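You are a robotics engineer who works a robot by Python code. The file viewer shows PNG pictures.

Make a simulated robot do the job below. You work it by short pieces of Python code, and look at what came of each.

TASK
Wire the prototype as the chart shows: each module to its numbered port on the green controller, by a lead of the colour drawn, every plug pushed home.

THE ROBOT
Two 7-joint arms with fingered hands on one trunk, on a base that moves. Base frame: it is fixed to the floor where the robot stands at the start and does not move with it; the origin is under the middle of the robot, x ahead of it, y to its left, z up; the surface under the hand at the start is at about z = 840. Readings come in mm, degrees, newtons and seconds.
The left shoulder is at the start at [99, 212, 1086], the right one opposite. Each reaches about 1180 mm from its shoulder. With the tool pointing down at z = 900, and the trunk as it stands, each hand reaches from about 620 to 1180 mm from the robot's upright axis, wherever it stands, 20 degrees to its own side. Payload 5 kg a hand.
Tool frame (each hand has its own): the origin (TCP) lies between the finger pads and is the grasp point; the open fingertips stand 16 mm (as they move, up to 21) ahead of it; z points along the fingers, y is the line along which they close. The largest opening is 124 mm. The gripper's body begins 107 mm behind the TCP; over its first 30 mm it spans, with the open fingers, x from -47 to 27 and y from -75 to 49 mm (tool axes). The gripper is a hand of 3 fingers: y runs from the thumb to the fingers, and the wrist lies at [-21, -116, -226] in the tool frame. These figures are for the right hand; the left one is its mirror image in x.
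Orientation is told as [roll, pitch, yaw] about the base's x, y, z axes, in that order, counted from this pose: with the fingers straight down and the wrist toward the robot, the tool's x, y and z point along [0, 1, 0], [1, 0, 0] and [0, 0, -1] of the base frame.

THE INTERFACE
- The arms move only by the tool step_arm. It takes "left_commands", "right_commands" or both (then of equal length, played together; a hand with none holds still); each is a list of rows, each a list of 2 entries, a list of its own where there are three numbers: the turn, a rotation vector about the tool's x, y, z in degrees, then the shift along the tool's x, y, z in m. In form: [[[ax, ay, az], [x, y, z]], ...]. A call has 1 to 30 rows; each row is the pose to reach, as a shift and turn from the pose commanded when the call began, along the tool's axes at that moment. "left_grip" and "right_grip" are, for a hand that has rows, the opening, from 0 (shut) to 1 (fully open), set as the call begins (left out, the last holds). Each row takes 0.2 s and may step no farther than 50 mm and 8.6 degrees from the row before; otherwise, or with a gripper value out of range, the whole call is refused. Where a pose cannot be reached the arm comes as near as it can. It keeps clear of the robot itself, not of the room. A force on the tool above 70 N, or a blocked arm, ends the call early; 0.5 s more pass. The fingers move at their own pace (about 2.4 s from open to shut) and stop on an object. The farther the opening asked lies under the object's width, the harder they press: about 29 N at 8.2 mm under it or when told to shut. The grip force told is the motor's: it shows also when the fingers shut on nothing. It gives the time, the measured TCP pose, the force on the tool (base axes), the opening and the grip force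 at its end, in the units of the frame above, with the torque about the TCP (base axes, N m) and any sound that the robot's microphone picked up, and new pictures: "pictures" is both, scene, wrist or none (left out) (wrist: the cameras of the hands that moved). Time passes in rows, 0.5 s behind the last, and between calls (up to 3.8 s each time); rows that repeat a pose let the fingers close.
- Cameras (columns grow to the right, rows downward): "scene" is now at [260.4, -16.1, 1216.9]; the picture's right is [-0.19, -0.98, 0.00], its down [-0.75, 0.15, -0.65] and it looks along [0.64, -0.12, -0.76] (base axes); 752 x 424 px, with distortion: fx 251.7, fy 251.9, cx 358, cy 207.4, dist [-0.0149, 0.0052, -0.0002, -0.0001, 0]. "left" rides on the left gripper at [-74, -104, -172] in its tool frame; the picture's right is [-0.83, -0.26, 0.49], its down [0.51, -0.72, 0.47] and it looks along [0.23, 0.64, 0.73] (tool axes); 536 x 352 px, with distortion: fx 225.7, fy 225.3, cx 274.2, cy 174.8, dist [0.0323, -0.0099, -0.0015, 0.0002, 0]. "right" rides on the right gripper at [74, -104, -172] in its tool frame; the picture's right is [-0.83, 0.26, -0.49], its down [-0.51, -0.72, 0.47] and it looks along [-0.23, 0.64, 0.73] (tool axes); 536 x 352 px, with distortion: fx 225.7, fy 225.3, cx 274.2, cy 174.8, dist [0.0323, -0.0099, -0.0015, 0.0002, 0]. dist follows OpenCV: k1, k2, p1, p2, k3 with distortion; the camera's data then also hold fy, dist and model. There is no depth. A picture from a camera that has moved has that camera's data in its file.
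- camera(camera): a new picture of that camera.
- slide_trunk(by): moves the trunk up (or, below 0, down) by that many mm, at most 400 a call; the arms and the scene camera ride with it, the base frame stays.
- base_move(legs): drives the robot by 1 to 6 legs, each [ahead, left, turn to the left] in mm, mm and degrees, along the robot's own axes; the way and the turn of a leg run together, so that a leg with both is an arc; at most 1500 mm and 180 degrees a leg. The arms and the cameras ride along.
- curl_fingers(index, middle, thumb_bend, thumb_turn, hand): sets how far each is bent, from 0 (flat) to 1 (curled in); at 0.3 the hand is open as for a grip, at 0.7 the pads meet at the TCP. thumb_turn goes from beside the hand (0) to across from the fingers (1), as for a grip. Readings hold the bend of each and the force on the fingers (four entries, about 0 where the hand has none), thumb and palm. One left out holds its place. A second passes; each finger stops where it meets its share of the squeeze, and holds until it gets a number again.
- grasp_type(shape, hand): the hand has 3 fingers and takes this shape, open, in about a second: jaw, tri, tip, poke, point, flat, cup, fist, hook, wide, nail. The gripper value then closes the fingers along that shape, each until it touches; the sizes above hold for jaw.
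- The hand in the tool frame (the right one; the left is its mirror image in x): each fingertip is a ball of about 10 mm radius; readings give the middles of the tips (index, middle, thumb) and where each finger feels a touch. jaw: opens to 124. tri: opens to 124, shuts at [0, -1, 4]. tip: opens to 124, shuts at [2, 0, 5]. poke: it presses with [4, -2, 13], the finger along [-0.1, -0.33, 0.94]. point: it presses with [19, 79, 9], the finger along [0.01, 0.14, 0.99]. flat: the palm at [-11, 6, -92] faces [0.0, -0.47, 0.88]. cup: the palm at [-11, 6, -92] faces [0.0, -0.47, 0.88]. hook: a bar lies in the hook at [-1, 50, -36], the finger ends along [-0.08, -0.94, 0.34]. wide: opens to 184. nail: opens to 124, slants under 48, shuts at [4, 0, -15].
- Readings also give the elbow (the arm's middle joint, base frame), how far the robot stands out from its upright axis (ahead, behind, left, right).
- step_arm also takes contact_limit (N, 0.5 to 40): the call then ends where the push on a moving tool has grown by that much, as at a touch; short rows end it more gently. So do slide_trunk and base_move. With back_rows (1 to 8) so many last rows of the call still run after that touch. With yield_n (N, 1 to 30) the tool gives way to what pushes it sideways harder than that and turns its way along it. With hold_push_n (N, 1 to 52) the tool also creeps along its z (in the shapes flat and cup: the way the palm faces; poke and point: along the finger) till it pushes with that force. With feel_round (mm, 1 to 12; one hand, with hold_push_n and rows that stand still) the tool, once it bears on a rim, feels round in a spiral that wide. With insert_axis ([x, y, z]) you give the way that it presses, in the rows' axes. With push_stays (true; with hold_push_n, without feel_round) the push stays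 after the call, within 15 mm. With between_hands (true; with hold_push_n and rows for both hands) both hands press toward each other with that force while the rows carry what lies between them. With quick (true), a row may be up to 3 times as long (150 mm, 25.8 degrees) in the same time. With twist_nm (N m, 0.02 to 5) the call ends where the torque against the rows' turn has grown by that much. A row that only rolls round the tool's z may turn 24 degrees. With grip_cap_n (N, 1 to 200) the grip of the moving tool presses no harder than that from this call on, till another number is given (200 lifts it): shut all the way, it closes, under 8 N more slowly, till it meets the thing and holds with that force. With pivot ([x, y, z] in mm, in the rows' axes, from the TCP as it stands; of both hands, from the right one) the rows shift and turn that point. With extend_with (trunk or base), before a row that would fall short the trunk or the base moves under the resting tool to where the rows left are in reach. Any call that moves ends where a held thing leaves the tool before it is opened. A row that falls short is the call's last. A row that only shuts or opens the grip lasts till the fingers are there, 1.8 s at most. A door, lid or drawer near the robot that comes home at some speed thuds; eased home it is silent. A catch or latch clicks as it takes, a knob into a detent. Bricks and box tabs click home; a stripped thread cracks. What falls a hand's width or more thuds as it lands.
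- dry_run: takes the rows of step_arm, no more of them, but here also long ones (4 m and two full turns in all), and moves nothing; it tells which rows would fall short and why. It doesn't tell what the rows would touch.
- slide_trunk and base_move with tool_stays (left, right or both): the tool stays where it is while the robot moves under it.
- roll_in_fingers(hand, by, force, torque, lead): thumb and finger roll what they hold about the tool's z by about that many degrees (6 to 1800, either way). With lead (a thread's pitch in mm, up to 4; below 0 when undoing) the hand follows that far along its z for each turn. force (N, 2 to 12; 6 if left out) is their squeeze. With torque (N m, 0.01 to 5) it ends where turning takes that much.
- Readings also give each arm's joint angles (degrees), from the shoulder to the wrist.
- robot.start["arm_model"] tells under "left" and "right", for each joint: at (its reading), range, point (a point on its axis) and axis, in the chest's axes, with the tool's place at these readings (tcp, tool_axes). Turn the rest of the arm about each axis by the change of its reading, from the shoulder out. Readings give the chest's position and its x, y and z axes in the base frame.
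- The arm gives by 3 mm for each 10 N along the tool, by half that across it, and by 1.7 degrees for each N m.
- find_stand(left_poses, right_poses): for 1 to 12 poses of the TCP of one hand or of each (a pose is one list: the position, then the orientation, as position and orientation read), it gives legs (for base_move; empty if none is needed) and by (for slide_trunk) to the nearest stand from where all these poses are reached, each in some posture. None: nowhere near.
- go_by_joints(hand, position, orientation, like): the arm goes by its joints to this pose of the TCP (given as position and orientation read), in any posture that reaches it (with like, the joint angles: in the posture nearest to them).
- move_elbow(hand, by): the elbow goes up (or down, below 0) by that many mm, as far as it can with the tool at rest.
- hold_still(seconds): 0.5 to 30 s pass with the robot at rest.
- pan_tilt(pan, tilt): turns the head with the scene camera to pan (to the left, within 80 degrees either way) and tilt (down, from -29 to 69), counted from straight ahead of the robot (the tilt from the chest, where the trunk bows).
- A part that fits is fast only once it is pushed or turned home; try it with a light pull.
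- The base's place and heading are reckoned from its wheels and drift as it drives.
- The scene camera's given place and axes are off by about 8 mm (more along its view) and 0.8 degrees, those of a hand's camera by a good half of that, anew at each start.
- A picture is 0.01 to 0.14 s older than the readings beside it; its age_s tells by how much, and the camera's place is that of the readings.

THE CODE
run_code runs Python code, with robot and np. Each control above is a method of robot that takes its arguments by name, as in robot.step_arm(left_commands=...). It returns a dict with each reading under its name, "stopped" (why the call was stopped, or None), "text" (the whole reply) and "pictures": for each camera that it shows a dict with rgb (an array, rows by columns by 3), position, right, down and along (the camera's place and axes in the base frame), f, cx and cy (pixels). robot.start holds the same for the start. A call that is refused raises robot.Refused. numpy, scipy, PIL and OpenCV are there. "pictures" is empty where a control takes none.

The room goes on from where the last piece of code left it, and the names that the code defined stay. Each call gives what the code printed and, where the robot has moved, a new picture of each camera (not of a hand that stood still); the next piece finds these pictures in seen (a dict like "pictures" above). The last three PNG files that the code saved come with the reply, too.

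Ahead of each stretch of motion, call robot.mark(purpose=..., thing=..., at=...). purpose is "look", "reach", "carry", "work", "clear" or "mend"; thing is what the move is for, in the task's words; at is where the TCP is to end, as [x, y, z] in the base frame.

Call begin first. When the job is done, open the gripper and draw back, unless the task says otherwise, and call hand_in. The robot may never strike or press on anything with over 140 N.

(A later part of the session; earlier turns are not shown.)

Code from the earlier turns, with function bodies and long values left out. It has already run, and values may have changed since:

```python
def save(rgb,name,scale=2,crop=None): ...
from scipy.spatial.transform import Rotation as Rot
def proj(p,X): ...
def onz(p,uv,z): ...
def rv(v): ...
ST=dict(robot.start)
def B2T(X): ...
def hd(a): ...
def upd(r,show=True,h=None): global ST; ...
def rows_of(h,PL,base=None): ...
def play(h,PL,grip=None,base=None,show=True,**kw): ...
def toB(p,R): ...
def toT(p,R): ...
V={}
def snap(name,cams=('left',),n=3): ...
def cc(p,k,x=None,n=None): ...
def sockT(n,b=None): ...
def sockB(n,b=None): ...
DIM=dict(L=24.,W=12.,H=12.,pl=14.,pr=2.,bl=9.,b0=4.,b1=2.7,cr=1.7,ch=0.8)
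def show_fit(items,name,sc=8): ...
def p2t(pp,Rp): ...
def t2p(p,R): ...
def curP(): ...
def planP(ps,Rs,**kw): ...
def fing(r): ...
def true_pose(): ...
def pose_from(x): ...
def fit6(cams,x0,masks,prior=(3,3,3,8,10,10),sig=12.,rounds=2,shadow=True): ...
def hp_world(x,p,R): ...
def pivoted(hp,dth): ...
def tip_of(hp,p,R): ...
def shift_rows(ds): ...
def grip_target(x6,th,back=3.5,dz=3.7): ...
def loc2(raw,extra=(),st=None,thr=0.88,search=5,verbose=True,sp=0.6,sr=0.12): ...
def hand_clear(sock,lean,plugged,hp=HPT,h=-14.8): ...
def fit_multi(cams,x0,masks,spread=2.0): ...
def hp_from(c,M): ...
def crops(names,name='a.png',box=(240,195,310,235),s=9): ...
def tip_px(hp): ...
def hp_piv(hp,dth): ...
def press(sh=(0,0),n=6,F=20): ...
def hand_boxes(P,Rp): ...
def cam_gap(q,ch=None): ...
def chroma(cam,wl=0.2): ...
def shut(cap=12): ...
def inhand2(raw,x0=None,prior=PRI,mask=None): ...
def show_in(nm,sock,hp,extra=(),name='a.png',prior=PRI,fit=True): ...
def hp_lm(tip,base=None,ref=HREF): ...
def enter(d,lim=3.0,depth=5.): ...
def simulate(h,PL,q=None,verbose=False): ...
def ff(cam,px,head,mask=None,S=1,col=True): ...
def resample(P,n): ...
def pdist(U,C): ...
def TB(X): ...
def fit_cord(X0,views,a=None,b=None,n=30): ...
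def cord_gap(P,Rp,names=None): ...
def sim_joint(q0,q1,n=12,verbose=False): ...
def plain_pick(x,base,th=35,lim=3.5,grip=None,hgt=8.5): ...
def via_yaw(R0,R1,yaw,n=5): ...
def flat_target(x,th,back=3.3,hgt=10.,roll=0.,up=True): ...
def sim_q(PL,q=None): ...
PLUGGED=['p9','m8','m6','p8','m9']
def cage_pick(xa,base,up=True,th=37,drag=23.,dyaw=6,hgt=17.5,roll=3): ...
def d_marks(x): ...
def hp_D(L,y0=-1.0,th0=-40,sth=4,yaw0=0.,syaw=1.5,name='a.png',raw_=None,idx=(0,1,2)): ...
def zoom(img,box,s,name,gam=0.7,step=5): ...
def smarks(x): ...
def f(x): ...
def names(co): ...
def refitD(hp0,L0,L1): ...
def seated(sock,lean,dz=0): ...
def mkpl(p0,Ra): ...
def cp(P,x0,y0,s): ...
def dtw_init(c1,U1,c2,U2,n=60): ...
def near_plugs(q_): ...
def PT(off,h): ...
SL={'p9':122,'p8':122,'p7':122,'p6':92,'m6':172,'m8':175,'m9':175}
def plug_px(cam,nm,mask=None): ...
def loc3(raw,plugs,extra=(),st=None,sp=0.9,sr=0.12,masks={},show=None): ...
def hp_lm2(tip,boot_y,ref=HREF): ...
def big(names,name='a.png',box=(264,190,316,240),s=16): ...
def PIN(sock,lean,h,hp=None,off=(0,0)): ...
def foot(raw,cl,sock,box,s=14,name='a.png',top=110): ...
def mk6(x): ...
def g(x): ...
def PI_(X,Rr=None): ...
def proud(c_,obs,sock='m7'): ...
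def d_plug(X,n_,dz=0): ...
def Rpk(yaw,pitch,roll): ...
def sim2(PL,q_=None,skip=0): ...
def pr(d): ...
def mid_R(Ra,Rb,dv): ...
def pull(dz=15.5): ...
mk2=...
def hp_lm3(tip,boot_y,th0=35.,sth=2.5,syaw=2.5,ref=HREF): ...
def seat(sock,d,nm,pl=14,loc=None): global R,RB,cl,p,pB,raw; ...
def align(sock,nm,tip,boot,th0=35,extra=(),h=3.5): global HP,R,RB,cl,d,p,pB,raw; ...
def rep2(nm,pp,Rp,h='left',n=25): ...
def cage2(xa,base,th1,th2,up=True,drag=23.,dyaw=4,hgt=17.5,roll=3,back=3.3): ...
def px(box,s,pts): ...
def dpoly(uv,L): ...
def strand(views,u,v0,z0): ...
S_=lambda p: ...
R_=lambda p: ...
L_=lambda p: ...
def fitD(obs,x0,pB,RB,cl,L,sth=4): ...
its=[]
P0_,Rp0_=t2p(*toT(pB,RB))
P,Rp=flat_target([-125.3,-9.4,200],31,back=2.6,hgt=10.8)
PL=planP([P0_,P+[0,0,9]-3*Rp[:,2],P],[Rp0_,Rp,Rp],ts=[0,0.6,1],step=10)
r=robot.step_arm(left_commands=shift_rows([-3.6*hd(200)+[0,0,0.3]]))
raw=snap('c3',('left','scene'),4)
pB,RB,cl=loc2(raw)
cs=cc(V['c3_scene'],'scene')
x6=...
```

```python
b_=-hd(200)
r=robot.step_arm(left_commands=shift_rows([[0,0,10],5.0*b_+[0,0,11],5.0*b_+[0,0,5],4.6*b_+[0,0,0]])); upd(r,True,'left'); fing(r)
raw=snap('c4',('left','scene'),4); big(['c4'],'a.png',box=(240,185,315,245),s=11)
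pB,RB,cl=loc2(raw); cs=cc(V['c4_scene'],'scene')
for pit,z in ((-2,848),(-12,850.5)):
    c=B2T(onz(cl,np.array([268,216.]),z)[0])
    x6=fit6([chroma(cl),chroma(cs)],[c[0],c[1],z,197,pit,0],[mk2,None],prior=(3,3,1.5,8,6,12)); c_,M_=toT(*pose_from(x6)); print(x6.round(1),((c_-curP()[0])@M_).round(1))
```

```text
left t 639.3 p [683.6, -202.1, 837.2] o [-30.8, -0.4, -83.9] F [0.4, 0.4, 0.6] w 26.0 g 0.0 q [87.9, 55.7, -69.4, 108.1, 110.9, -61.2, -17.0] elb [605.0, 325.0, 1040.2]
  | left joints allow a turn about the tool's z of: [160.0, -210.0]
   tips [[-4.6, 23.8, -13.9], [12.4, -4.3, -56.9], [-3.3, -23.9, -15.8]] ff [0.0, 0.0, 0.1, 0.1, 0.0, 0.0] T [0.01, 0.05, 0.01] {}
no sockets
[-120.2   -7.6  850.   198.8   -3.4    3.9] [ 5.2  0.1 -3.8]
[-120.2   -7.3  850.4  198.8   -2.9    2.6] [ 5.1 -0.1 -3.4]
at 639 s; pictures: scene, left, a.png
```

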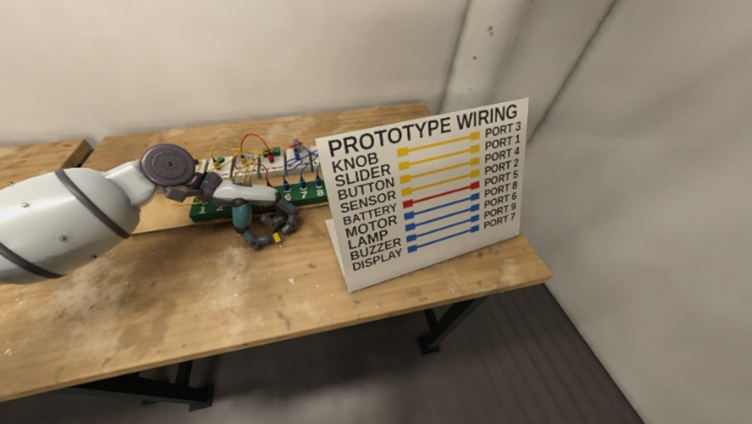

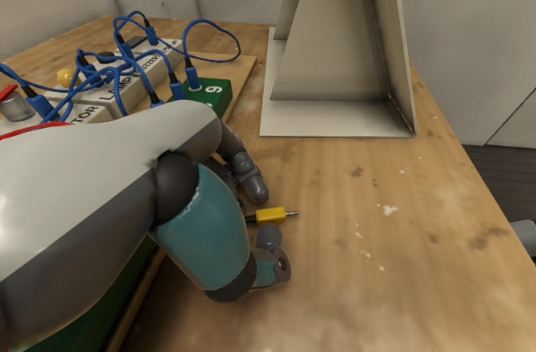

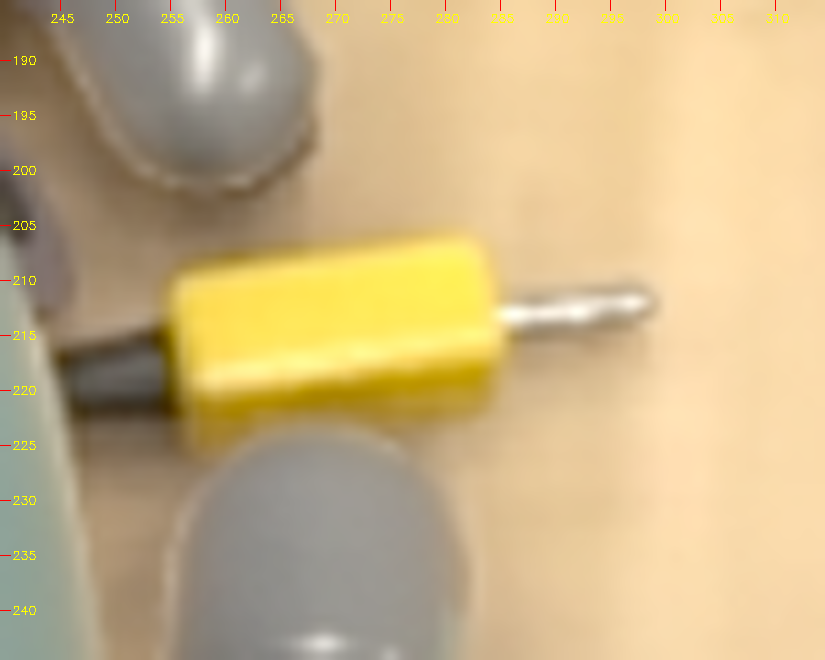

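```python
r=shut(14)
raw=snap('c5',('left','scene','right'),4); big(['c5'],'a.png',box=(240,185,315,245),s=11)
save(V['c5_right']['rgb'],'c.png',9,(40,125,160,215))
```

```text
left t 641.7 p [684.5, -202.9, 837.3] o [-30.7, -0.4, -83.9] F [0.4, 1.2, 3.7] w 5.5 g 13.9 q [87.7, 55.6, -69.4, 107.9, 110.8, -61.2, -17.1] elb [606.5, 326.5, 1041.1]
  | left joints allow a turn about the tool's z of: [160.0, -210.0]
   tips [[-5.7, 10.3, -13.3], [11.8, -4.1, -69.9], [-2.4, -15.3, -17.4]] ff [12.8, 0.0, 0.0, 0.1, 13.4, 0.1] T [0.0, 0.03, -0.02] {'left_touch': [[-3.6, 4.3, -13.3], None, [-3.4, -8.1, -15.0]]}
at 642 s; pictures: scene, left, a.png, c.png
```

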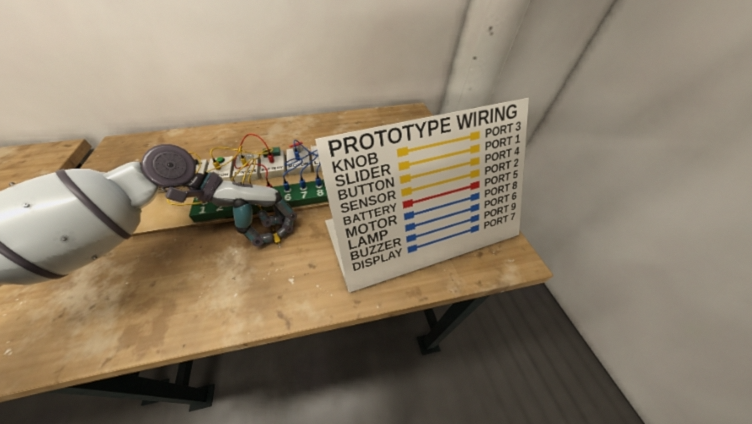

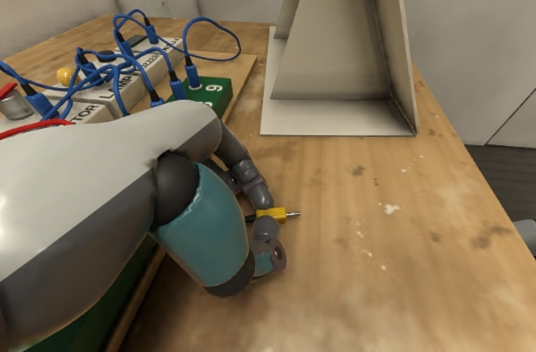

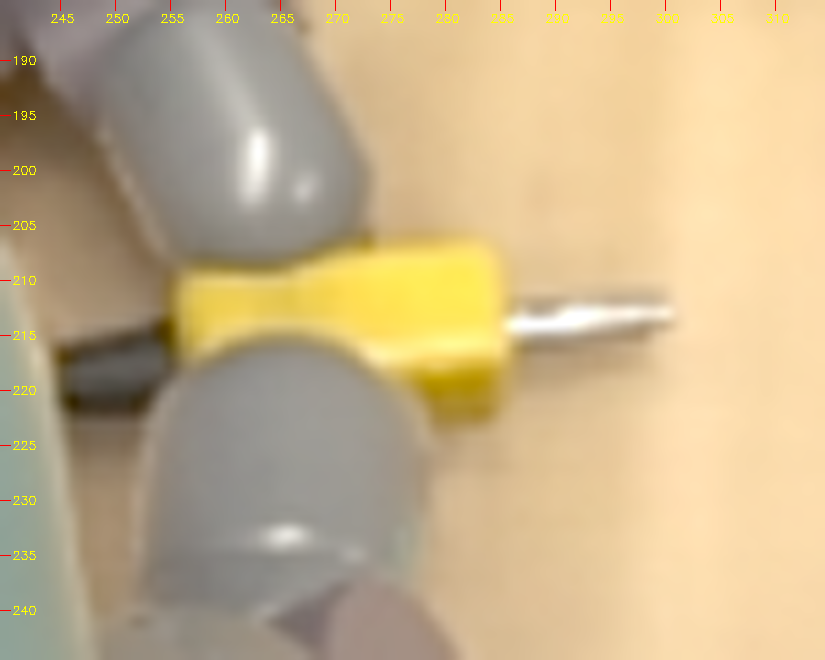

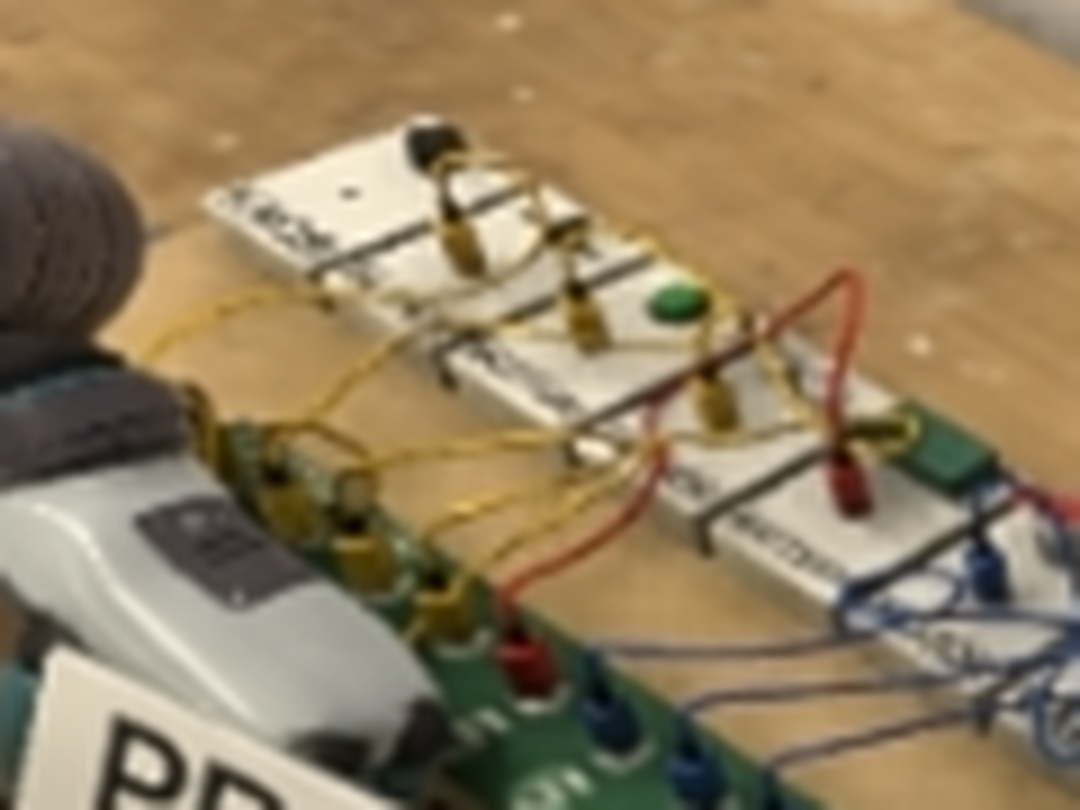

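```python
HP=hp_lm3(np.array([300.6,212.9]),218.0,34)
P0_,Rp0_=curP()
for LEAN in (158,165,172):
  Pf,Rf=PIN('m1',LEAN,26,HP)
  for dv in ([0,0,0],[0,0,15]):
    ps=[P0_,P0_+[0,0,110],np.array([-110,10,1160]),np.array([-50,80,1230]),np.array([60,230,1190]),Pf+[-12,0,130],Pf+[-2,0,40],Pf]
    PL=planP(ps,[Rp0_,Rp0_,mid_R(Rp0_,Rf,dv),Rf,Rf],ts=[0,0.08,0.42,0.8,1],step=38)
    d_=sim2(PL,skip=3); print(LEAN,dv,end=' '); pr(d_)
  Pe,Re=PIN('m1',LEAN,-14.5,HP); d2=sim2(planP([Pf,Pe],[Rf,Re],step=10),d_['q']); pr(d2); print(near_plugs(d2['q']))
print([(t2p(*toT(*x))[0].round().tolist(),int(np.linalg.norm(t2p(*toT(*x))[0]-[0,80,914]))) for x in PL])
```

```text
lm3 [ 1.1 -0.1 -0.8 -0.4 -0.1] [ -6.9  -3.2 -11.2  34.2  -6.9  -3. ]
158 [0, 0, 0] {'n': 25, 'q': [75.0, 60.0, -37.0, 79.0, 130.0, -67.0, -135.0], 'ez': 1028, 'err': 0.0, 'mm': 28, 'jump': 11, 'cam': 71, 'chart': 81, 'table': 92, 'boxes': 47, 'feat': 37, 'plugs': 36}
158 [0, 0, 15] {'n': 25, 'q': [76.0, 61.0, -40.0, 79.0, 132.0, -66.0, -136.0], 'ez': 1036, 'err': 0.0, 'mm': 26, 'jump': 12, 'cam': 83, 'chart': 83, 'table': 94, 'boxes': 47, 'feat': 37, 'plugs': 36}
{'n': 6, 'q': [74.0, 60.0, -40.0, 77.0, 132.0, -65.0, -140.0], 'ez': 1021, 'err': 0.0, 'mm': 31, 'jump': 0, 'cam': 99, 'table': 53, 'boxes': 7, 'feat': 15, 'plugs': 28}
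[]
165 [0, 0, 0] {'n': 25, 'q': [73.0, 63.0, -38.0, 84.0, 130.0, -57.0, -131.0], 'ez': 1037, 'err': 0.0, 'mm': 28, 'jump': 11, 'cam': 77, 'chart': 81, 'table': 94, 'boxes': 47, 'feat': 38, 'plugs': 33}
165 [0, 0, 15] {'n': 25, 'q': [75.0, 65.0, -41.0, 84.0, 132.0, -56.0, -132.0], 'ez': 1047, 'err': 0.0, 'mm': 26, 'jump': 12, 'cam': 88, 'chart': 84, 'table': 94, 'boxes': 47, 'feat': 38, 'plugs': 33}
{'n': 6, 'q': [72.0, 63.0, -42.0, 82.0, 133.0, -55.0, -136.0], 'ez': 1031, 'err': 0.0, 'mm': 31, 'jump': 0, 'cam': 99, 'table': 53, 'boxes': 7, 'feat': 16, 'plugs': 25}
[]
172 [0, 0, 0] {'n': 25, 'q': [72.0, 66.0, -40.0, 89.0, 129.0, -47.0, -126.0], 'ez': 1049, 'err': 0.0, 'mm': 28, 'jump': 12, 'cam': 82, 'chart': 81, 'table': 94, 'boxes': 47, 'feat': 39, 'plugs': 31}
172 [0, 0, 15] {'n': 25, 'q': [74.0, 67.0, -44.0, 89.0, 131.0, -46.0, -127.0], 'ez': 1060, 'err': 0.0, 'mm': 25, 'jump': 13, 'cam': 99, 'chart': 84, 'table': 94, 'boxes': 47, 'feat': 39, 'plugs': 31}
{'n': 6, 'q': [71.0, 66.0, -44.0, 87.0, 132.0, -45.0, -131.0], 'ez': 1043, 'err': 0.0, 'mm': 31, 'jump': 0, 'cam': 99, 'table': 53, 'boxes': 7, 'feat': 18, 'plugs': 22}
[('m2', 22, 2, [106, 254, 903, 11])]
[([-115.0, -5.0, 871.0], 149), ([-115.0, -5.0, 907.0], 142), ([-114.0, -4.0, 944.0], 144), ([-114.0, -3.0, 980.0], 155), ([-113.0, -1.0, 1017.0], 172), ([-113.0, 2.0, 1053.0], 195), ([-111.0, 5.0, 1090.0], 220), ([-107.0, 12.0, 1125.0], 246), ([-99.0, 22.0, 1159.0], 270), ([-85.0, 39.0, 1188.0], 290), ([-65.0, 63.0, 1208.0], 301), ([-43.0, 91.0, 1216.0], 305), ([-21.0, 120.0, 1217.0], 305), ([0.0, 149.0, 1212.0], 305), ([21.0, 177.0, 1203.0], 305), ([42.0, 205.0, 1189.0], 305), ([60.0, 229.0, 1170.0], 302), ([76.0, 250.0, 1145.0], 296), ([88.0, 265.0, 1114.0], 286), ([99.0, 277.0, 1081.0], 276), ([107.0, 285.0, 1048.0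], 267), ([112.0, 287.0, 1012.0], 255), ([115.0, 287.0, 976.0], 245), ([117.0, 287.0, 950.0], 240), ([118.0, 287.0, 938.0], 239)]
at 642 s; pictures: none, as the robot has not moved
```

```python
LEAN=163
Pf,Rf=PIN('m1',LEAN,27,HP)
ps=[P0_,P0_+[0,0,110],np.array([-110,10,1140]),np.array([-50,80,1205]),np.array([55,225,1155]),Pf+[-12,0,115],Pf+[-2,0,40],Pf]
PL=planP(ps,[Rp0_,Rp0_,mid_R(Rp0_,Rf,[0,0,8]),Rf,Rf],ts=[0,0.08,0.42,0.8,1],step=34)
pr(sim2(PL,skip=3)); print(max(int(np.linalg.norm(t2p(*toT(*x))[0]-[0,80,914])) for x in PL))
dr=robot.dry_run(left_commands=rows_of('left',PL,true_pose())); print(dr['text'][:200])
if dr['text'].startswith('every row'):
    robot.mark(purpose='carry',thing="port 3's yellow lead to KNOB",at=[float(v) for v in PL[-1][0]])
    r=play('left',PL,base=true_pose()); fing(r)
    raw=snap('c6',('left','scene','right'),4)
    big(['c6'],'a.png',box=(240,185,345,250),s=10)
    save(V['c6_scene']['rgb'],'b.png',5,(90,90,290,270))
    save(V['c6_right']['rgb'],'c.png',6,(0,90,170,240))
```

```text
{'n': 26, 'q': [75.0, 63.0, -40.0, 82.0, 132.0, -59.0, -133.0], 'ez': 1041, 'err': 0.0, 'mm': 27, 'jump': 12, 'cam': 86, 'chart': 81, 'table': 95, 'boxes': 48, 'feat': 39, 'plugs': 34}
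280
every row is in reach
left fingertips at the last pose, as now bent (base frame): [[992.0, -2.0, 936.0], [976.0, 36.0, 980.0], [1008.0, 19.0, 937.0]]
left t 647.4 p [1010.1, -4.4, 931.7] o [55.6, -6.8, -127.6] F [-0.5, -0.3, 0.4] w 4.9 g 13.8 q [74.3, 63.2, -39.6, 82.6, 131.1, -59.2, -132.4] elb [546.0, 384.7, 1039.0]
  | left joints allow a turn about the tool's z of: [90.0, -130.0]
   tips [[-5.7, 10.3, -13.3], [12.2, -3.3, -71.8], [-2.4, -15.3, -17.4]] ff [12.1, 0.0, 0.0, 0.0, 12.2, 0.1] T [0.0, 0.02, 0.03] {'left_touch': [[-5.2, 3.6, -13.7], None, [-3.9, -7.7, -15.4]]}
at 647 s; pictures: scene, left, a.png, b.png, c.png
```

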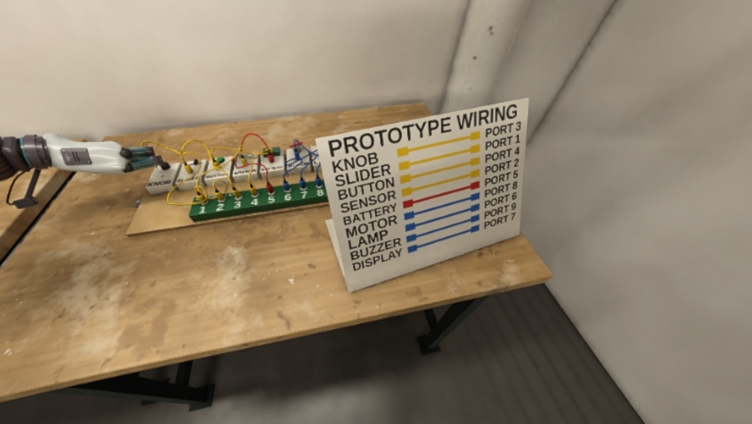

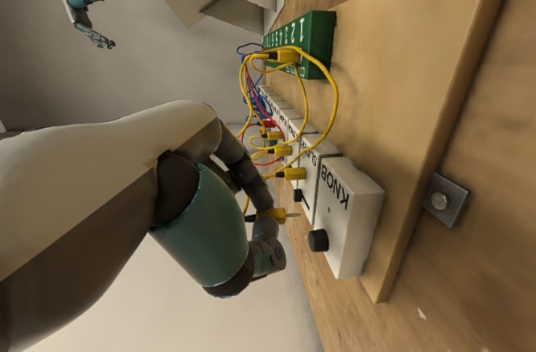

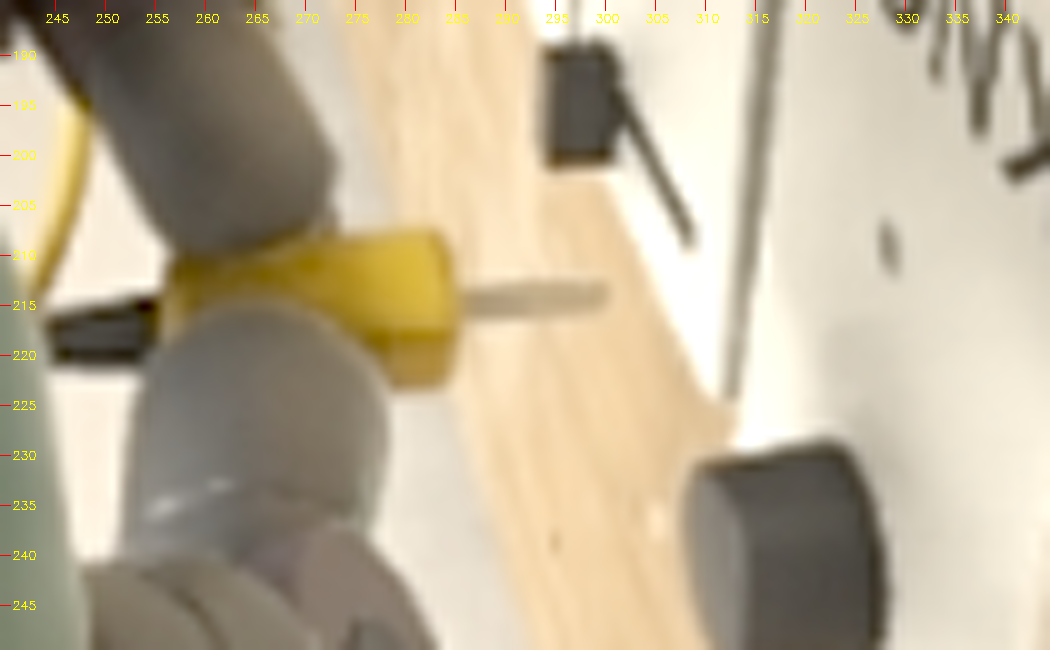

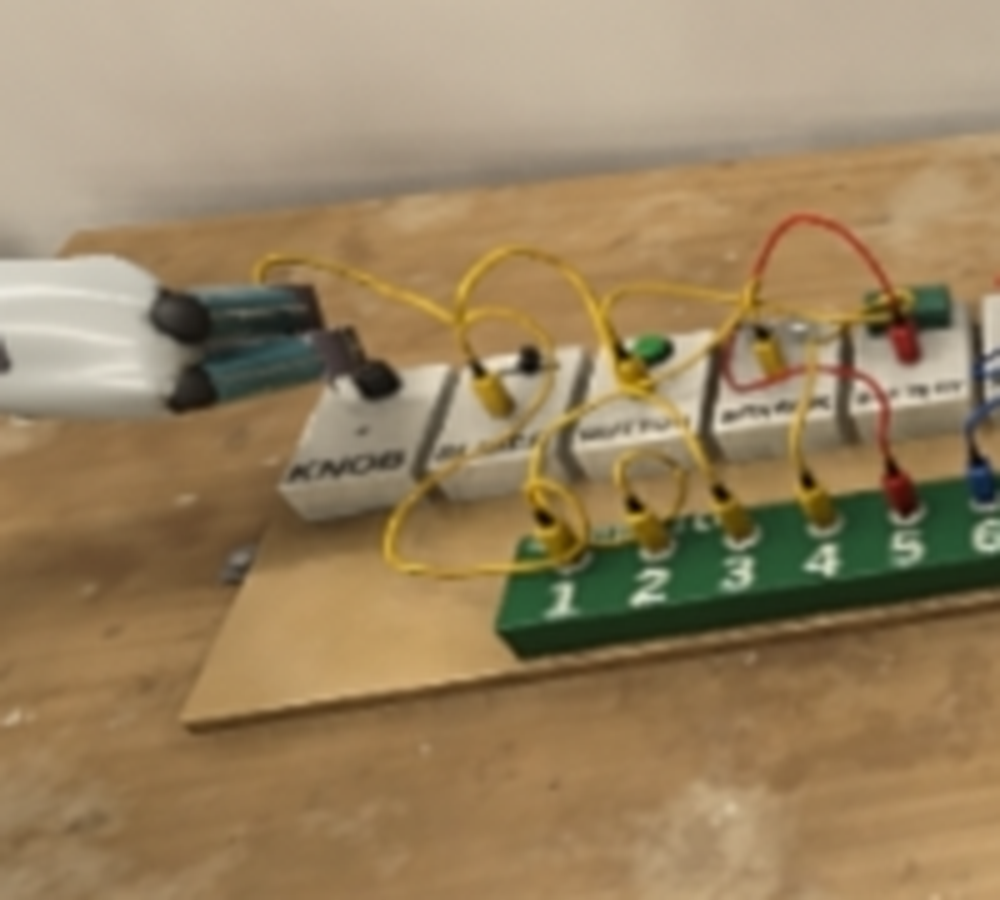

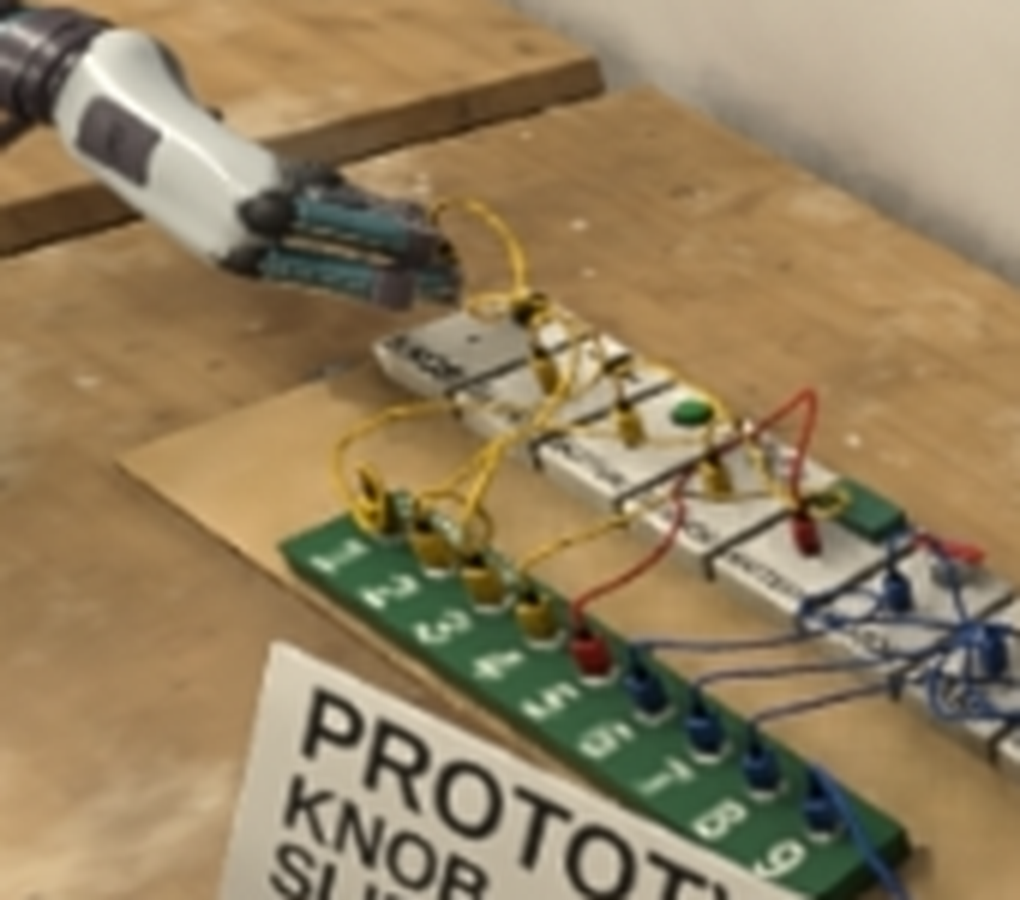

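```python
HP=hp_lm3(np.array([300.3,213.8]),218.0,34,sth=4)
pB,RB,cl=loc3(raw,['m2'],extra=[('m1',np.array([328.4,209.4]))],show='b.png'); p,R=toT(pB,RB)
d=tip_of(HP,p,R)-sockT('m1'); print(d.round(1),hp_world(HP,p,R)[1][:,0].round(3))
P,Rp=PIN('m1',LEAN,3.5,HP); P0_,Rp0_=t2p(p,R); print((P-P0_).round(1),np.degrees(Rot.from_matrix(Rp@Rp0_.T).as_rotvec()).round(1))
r=play('left',planP([P0_,P],[Rp0_,Rp],step=10),base=(pB,RB)); fing(r)
raw=snap('c7',('left','scene'),5); pB,RB,cl=loc2(raw); p,R=toT(pB,RB)
d=tip_of(HP,p,R)-sockT('m1'); print(d.round(1),hp_world(HP,p,R)[1][:,0].round(3),'hole px',proj(cl,[sockB('m1')]).round(1))
big(['c7'],'a.png',box=(245,190,325,235),s=14)
```

```text
lm3 [ 0.9 -0.2  0.3 -0.6 -0.5] [ -6.6  -3.4 -11.2  35.3  -7.3  -3. ]
n [ 0.59  1.12 -0.   -0.06  0.07  0.02] {'m2': [-0.7, -0.1], 'm1h': [0.2, -0.1]}
[ 2.1 -0.4 25.3] [ 0.017  0.005 -1.   ]
[ -1.5   0.6 -21.7] [-0.3  1.  -0.3]
left t 648.5 p [1010.3, -3.4, 908.7] o [54.7, -7.3, -128.0] F [-0.5, 0.2, -0.1] w 4.9 g 13.6 q [73.1, 62.1, -39.4, 81.0, 131.1, -60.2, -133.6] elb [547.7, 378.3, 1032.1]
  | left joints allow a turn about the tool's z of: [90.0, -130.0]
   tips [[-5.7, 10.3, -13.3], [12.2, -3.3, -71.8], [-2.4, -15.3, -17.4]] ff [12.1, 0.0, 0.0, 0.0, 12.1, 0.1] T [-0.01, 0.02, 0.01] {'left_touch': [[-4.9, 4.6, -13.9], None, [-4.0, -7.3, -14.8]]}
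no sockets
[-0.3 -0.4  2.6] [-0.002 -0.001 -1.   ] hole px [[303.2 214.1]]
at 649 s; pictures: scene, left, b.png, a.png
```

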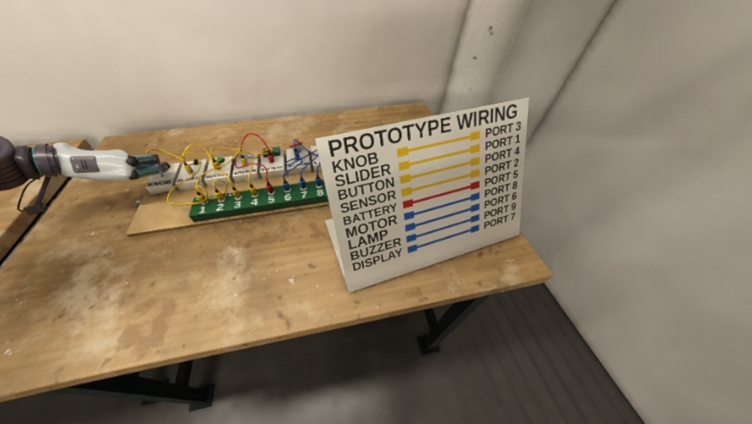

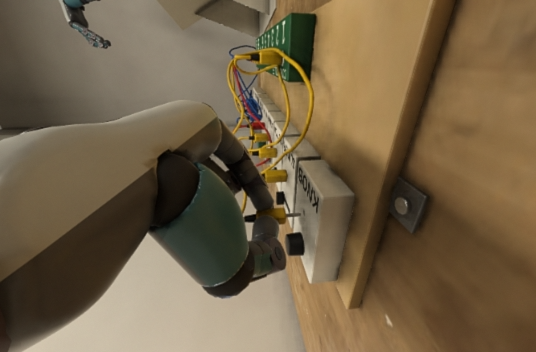

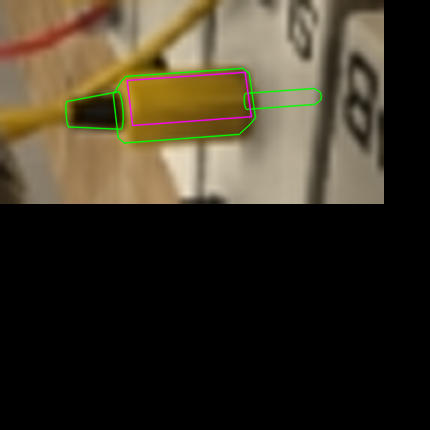

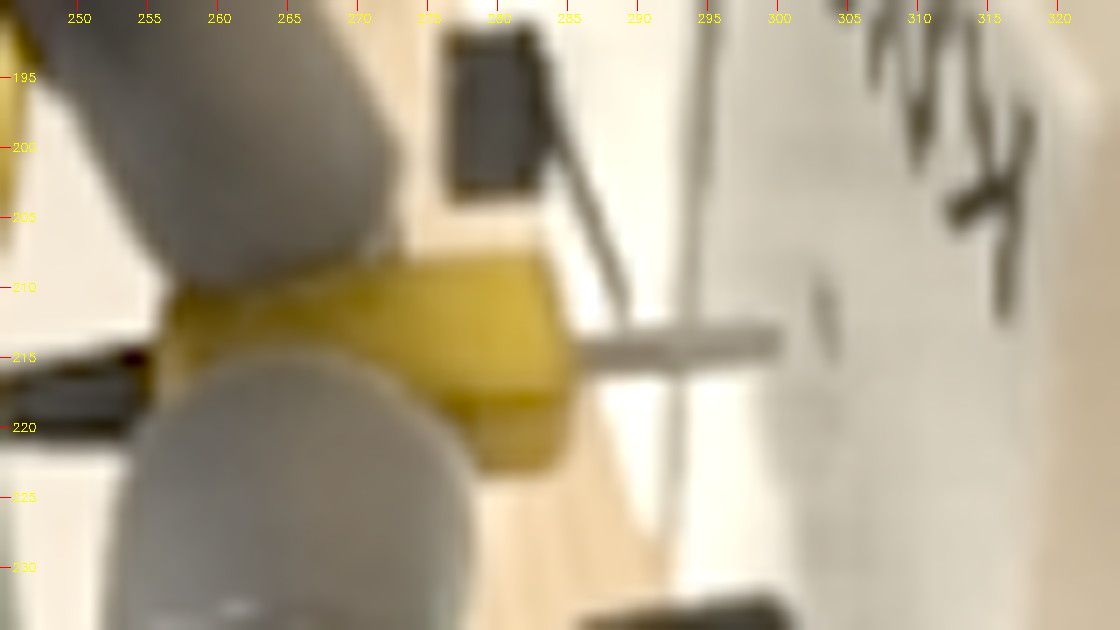

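```python
pB,RB,cl=loc3(raw,['m2'],extra=[('m1',np.array([303.5,212.5]))]); p,R=toT(pB,RB)
d=tip_of(HP,p,R)-sockT('m1'); print(d.round(1))
robot.mark(purpose='work',thing='yellow plug into KNOB',at=[float(v) for v in np.array(ST['left_position'])+[0,0,-18]])
ok=seat('m1',d,'c8',pl=16.5); print(ok)
```

```text
n [-0.    1.07  0.1  -0.06  0.04  0.03] {'m2': [-1.1, -0.0], 'm1h': [0.4, -0.2]}
[0.9 0.2 2.5]
left t 649.5 p [1007.3, -2.6, 903.3] o [54.7, -7.3, -128.0] F [0.2, 1.0, 1.1] w 5.1 g 13.6 q [72.5, 62.0, -39.2, 80.9, 131.2, -60.1, -134.1] elb [547.9, 382.8, 1032.2]
  | left joints allow a turn about the tool's z of: [90.0, -130.0]
   tips [[-5.7, 10.3, -13.3], [12.2, -3.3, -71.8], [-2.1, -15.3, -16.5]] ff [12.4, 0.0, 0.1, 0.1, 12.3, 0.0] T [0.03, 0.03, -0.01] {'left_touch': [[-4.9, 3.7, -14.8], None, [-3.8, -7.9, -14.7]]}
depth 2.9
left t 651.5 p [1006.8, 0.8, 888.4] o [54.9, -7.4, -127.9] F [-0.9, 0.7, 19.8] w 4.3 g 28.1 q [70.9, 61.3, -38.4, 80.0, 131.1, -60.1, -135.6] elb [546.1, 379.4, 1019.1]
  | left joints allow a turn about the tool's z of: [90.0, -140.0] | heard: snap
   tips [[-6.6, 10.8, -14.6], [12.4, -3.3, -70.6], [1.0, -14.3, -17.3]] ff [29.3, 0.1, 0.0, 0.1, 29.8, 0.0] T [0.06, 0.18, -0.02] {'left_touch': [[-1.4, 5.2, -7.4], None, [0.6, -6.7, -10.6]]}
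left t 652.2 p [1007.3, -2.2, 888.9] o [54.5, -7.5, -128.0] F [-2.1, 3.2, -4.0] w 3.6 g 29.1 q [71.1, 61.4, -38.2, 80.5, 130.6, -60.3, -134.6] elb [545.1, 378.6, 1022.7]
  | left joints allow a turn about the tool's z of: [90.0, -130.0]
   tips [[-6.6, 11.0, -13.2], [12.4, -3.3, -70.6], [-0.8, -14.4, -16.4]] ff [26.3, 0.0, 0.0, 0.1, 27.1, 0.1] T [-0.05, -0.03, 0.0] {'left_touch': [[-2.9, 4.0, -8.7], None, [0.2, -6.8, -12.5]]}
True
at 652 s; pictures: scene, left, a.png
```

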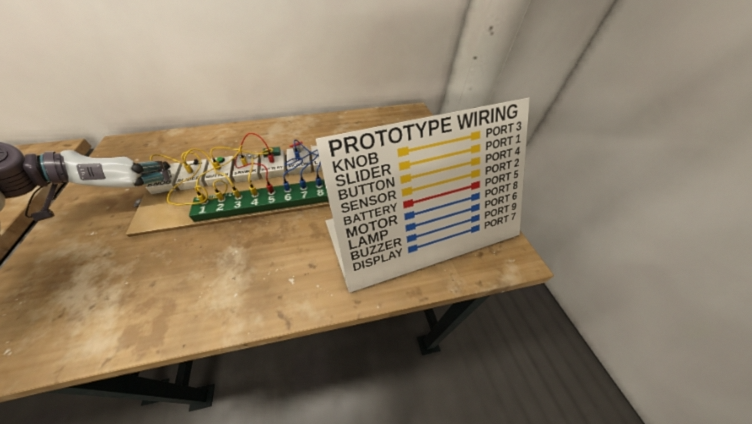

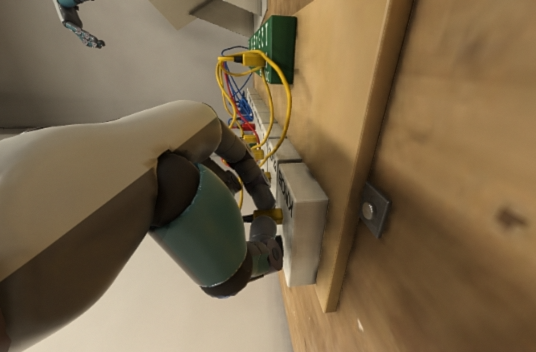

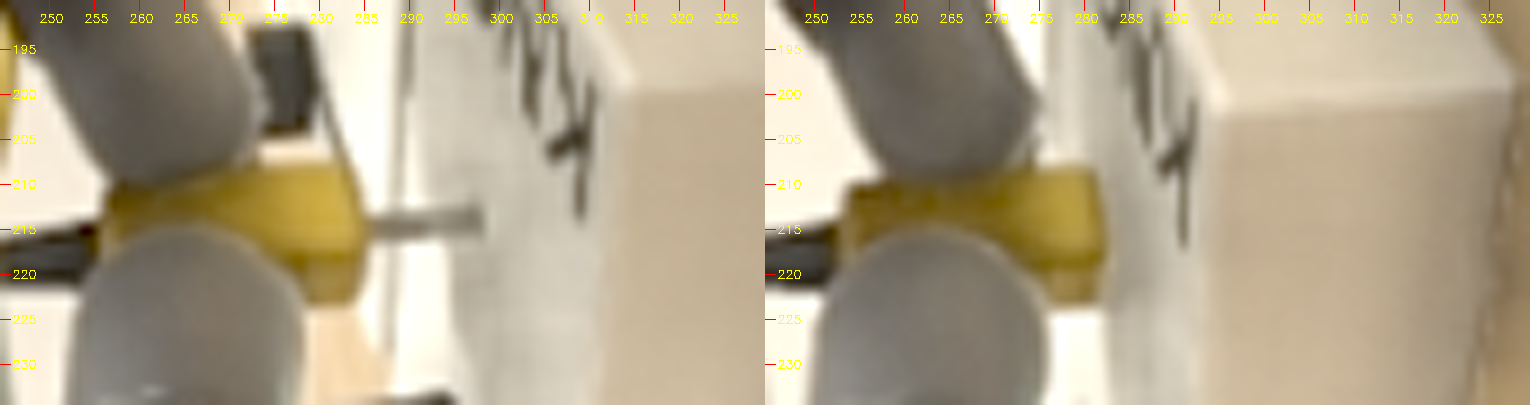

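```python
r=robot.step_arm(left_commands=shift_rows([[-0.4,0.4,2.2]])); upd(r,True,'left')
PLUGGED.append('m1'); SL['m1']=LEAN
P0_,Rp0_=curP()
Pend=np.array([-70,300,1110.]); Rend=rv([0,0,0])@Rp0_
if r['left_wrist_force'][2]<-4.5:
    robot.mark(purpose='clear',thing='yellow plug in KNOB; draw back',at=[float(v) for v in toB(*p2t(Pend,Rend))[0]])
    r=robot.step_arm(left_commands=shift_rows([[0,0,-2]]),left_grip=23/124); upd(r,True,'left')
    P0_,Rp0_=curP(); P1=P0_-22*Rp0_[:,2]+[0,0,8]; P2=P0_-45*Rp0_[:,2]+[0,0,35]
    Pm=np.array([20,305,1040.])
    PL=planP([P0_,P1,P2],[Rp0_,Rp0_],step=16,e1=False)+planP([P2,P2+[-22,4,45],Pm],[Rp0_,Rp0_],step=32,e0=False)
    pr(sim2(PL,skip=3))
    r=play('left',PL,base=true_pose())
    raw=snap('d1',('left','scene','right'),8)
    save(raw['rgb'],'a.png',4,(250,0,536,352))
    save(V['d1_scene']['rgb'],'b.png',6,(130,115,330,240))
    save(V['d1_right']['rgb'],'c.png',7,(40,125,230,260))
```

```text
left t 652.8 p [1007.1, -1.8, 889.7] o [54.5, -7.5, -128.0] F [-0.3, 1.3, -8.7] w 2.8 g 29.0 q [70.9, 61.5, -38.1, 80.7, 130.6, -60.2, -134.7] elb [544.4, 378.2, 1019.3]
  | left joints allow a turn about the tool's z of: [90.0, -130.0]
left t 653.6 p [1007.1, -1.9, 892.7] o [54.8, -7.4, -128.0] F [-0.6, 1.4, -1.2] w 7.4 g 0.1 q [71.0, 61.4, -37.9, 80.6, 130.6, -60.2, -134.6] elb [546.9, 376.1, 1018.5]
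  | left joints allow a turn about the tool's z of: [90.0, -130.0]
{'n': 10, 'q': [68.0, 78.0, -32.0, 98.0, 139.0, -58.0, -126.0], 'ez': 1115, 'err': 0.0, 'mm': 24, 'jump': 2, 'cam': 99, 'table': 104, 'boxes': 56, 'feat': 65, 'plugs': 30}
left t 656.4 p [920.6, 47.0, 1033.1] o [54.7, -7.3, -127.9] F [0.3, 0.6, -0.5] w 24.8 g 0.1 q [68.3, 78.7, -32.5, 97.7, 140.1, -57.9, -127.1] elb [475.2, 459.8, 1118.6]
  | left joints allow a turn about the tool's z of: [100.0, -130.0]
at 656 s; pictures: scene, left, a.png, b.png, c.png
```

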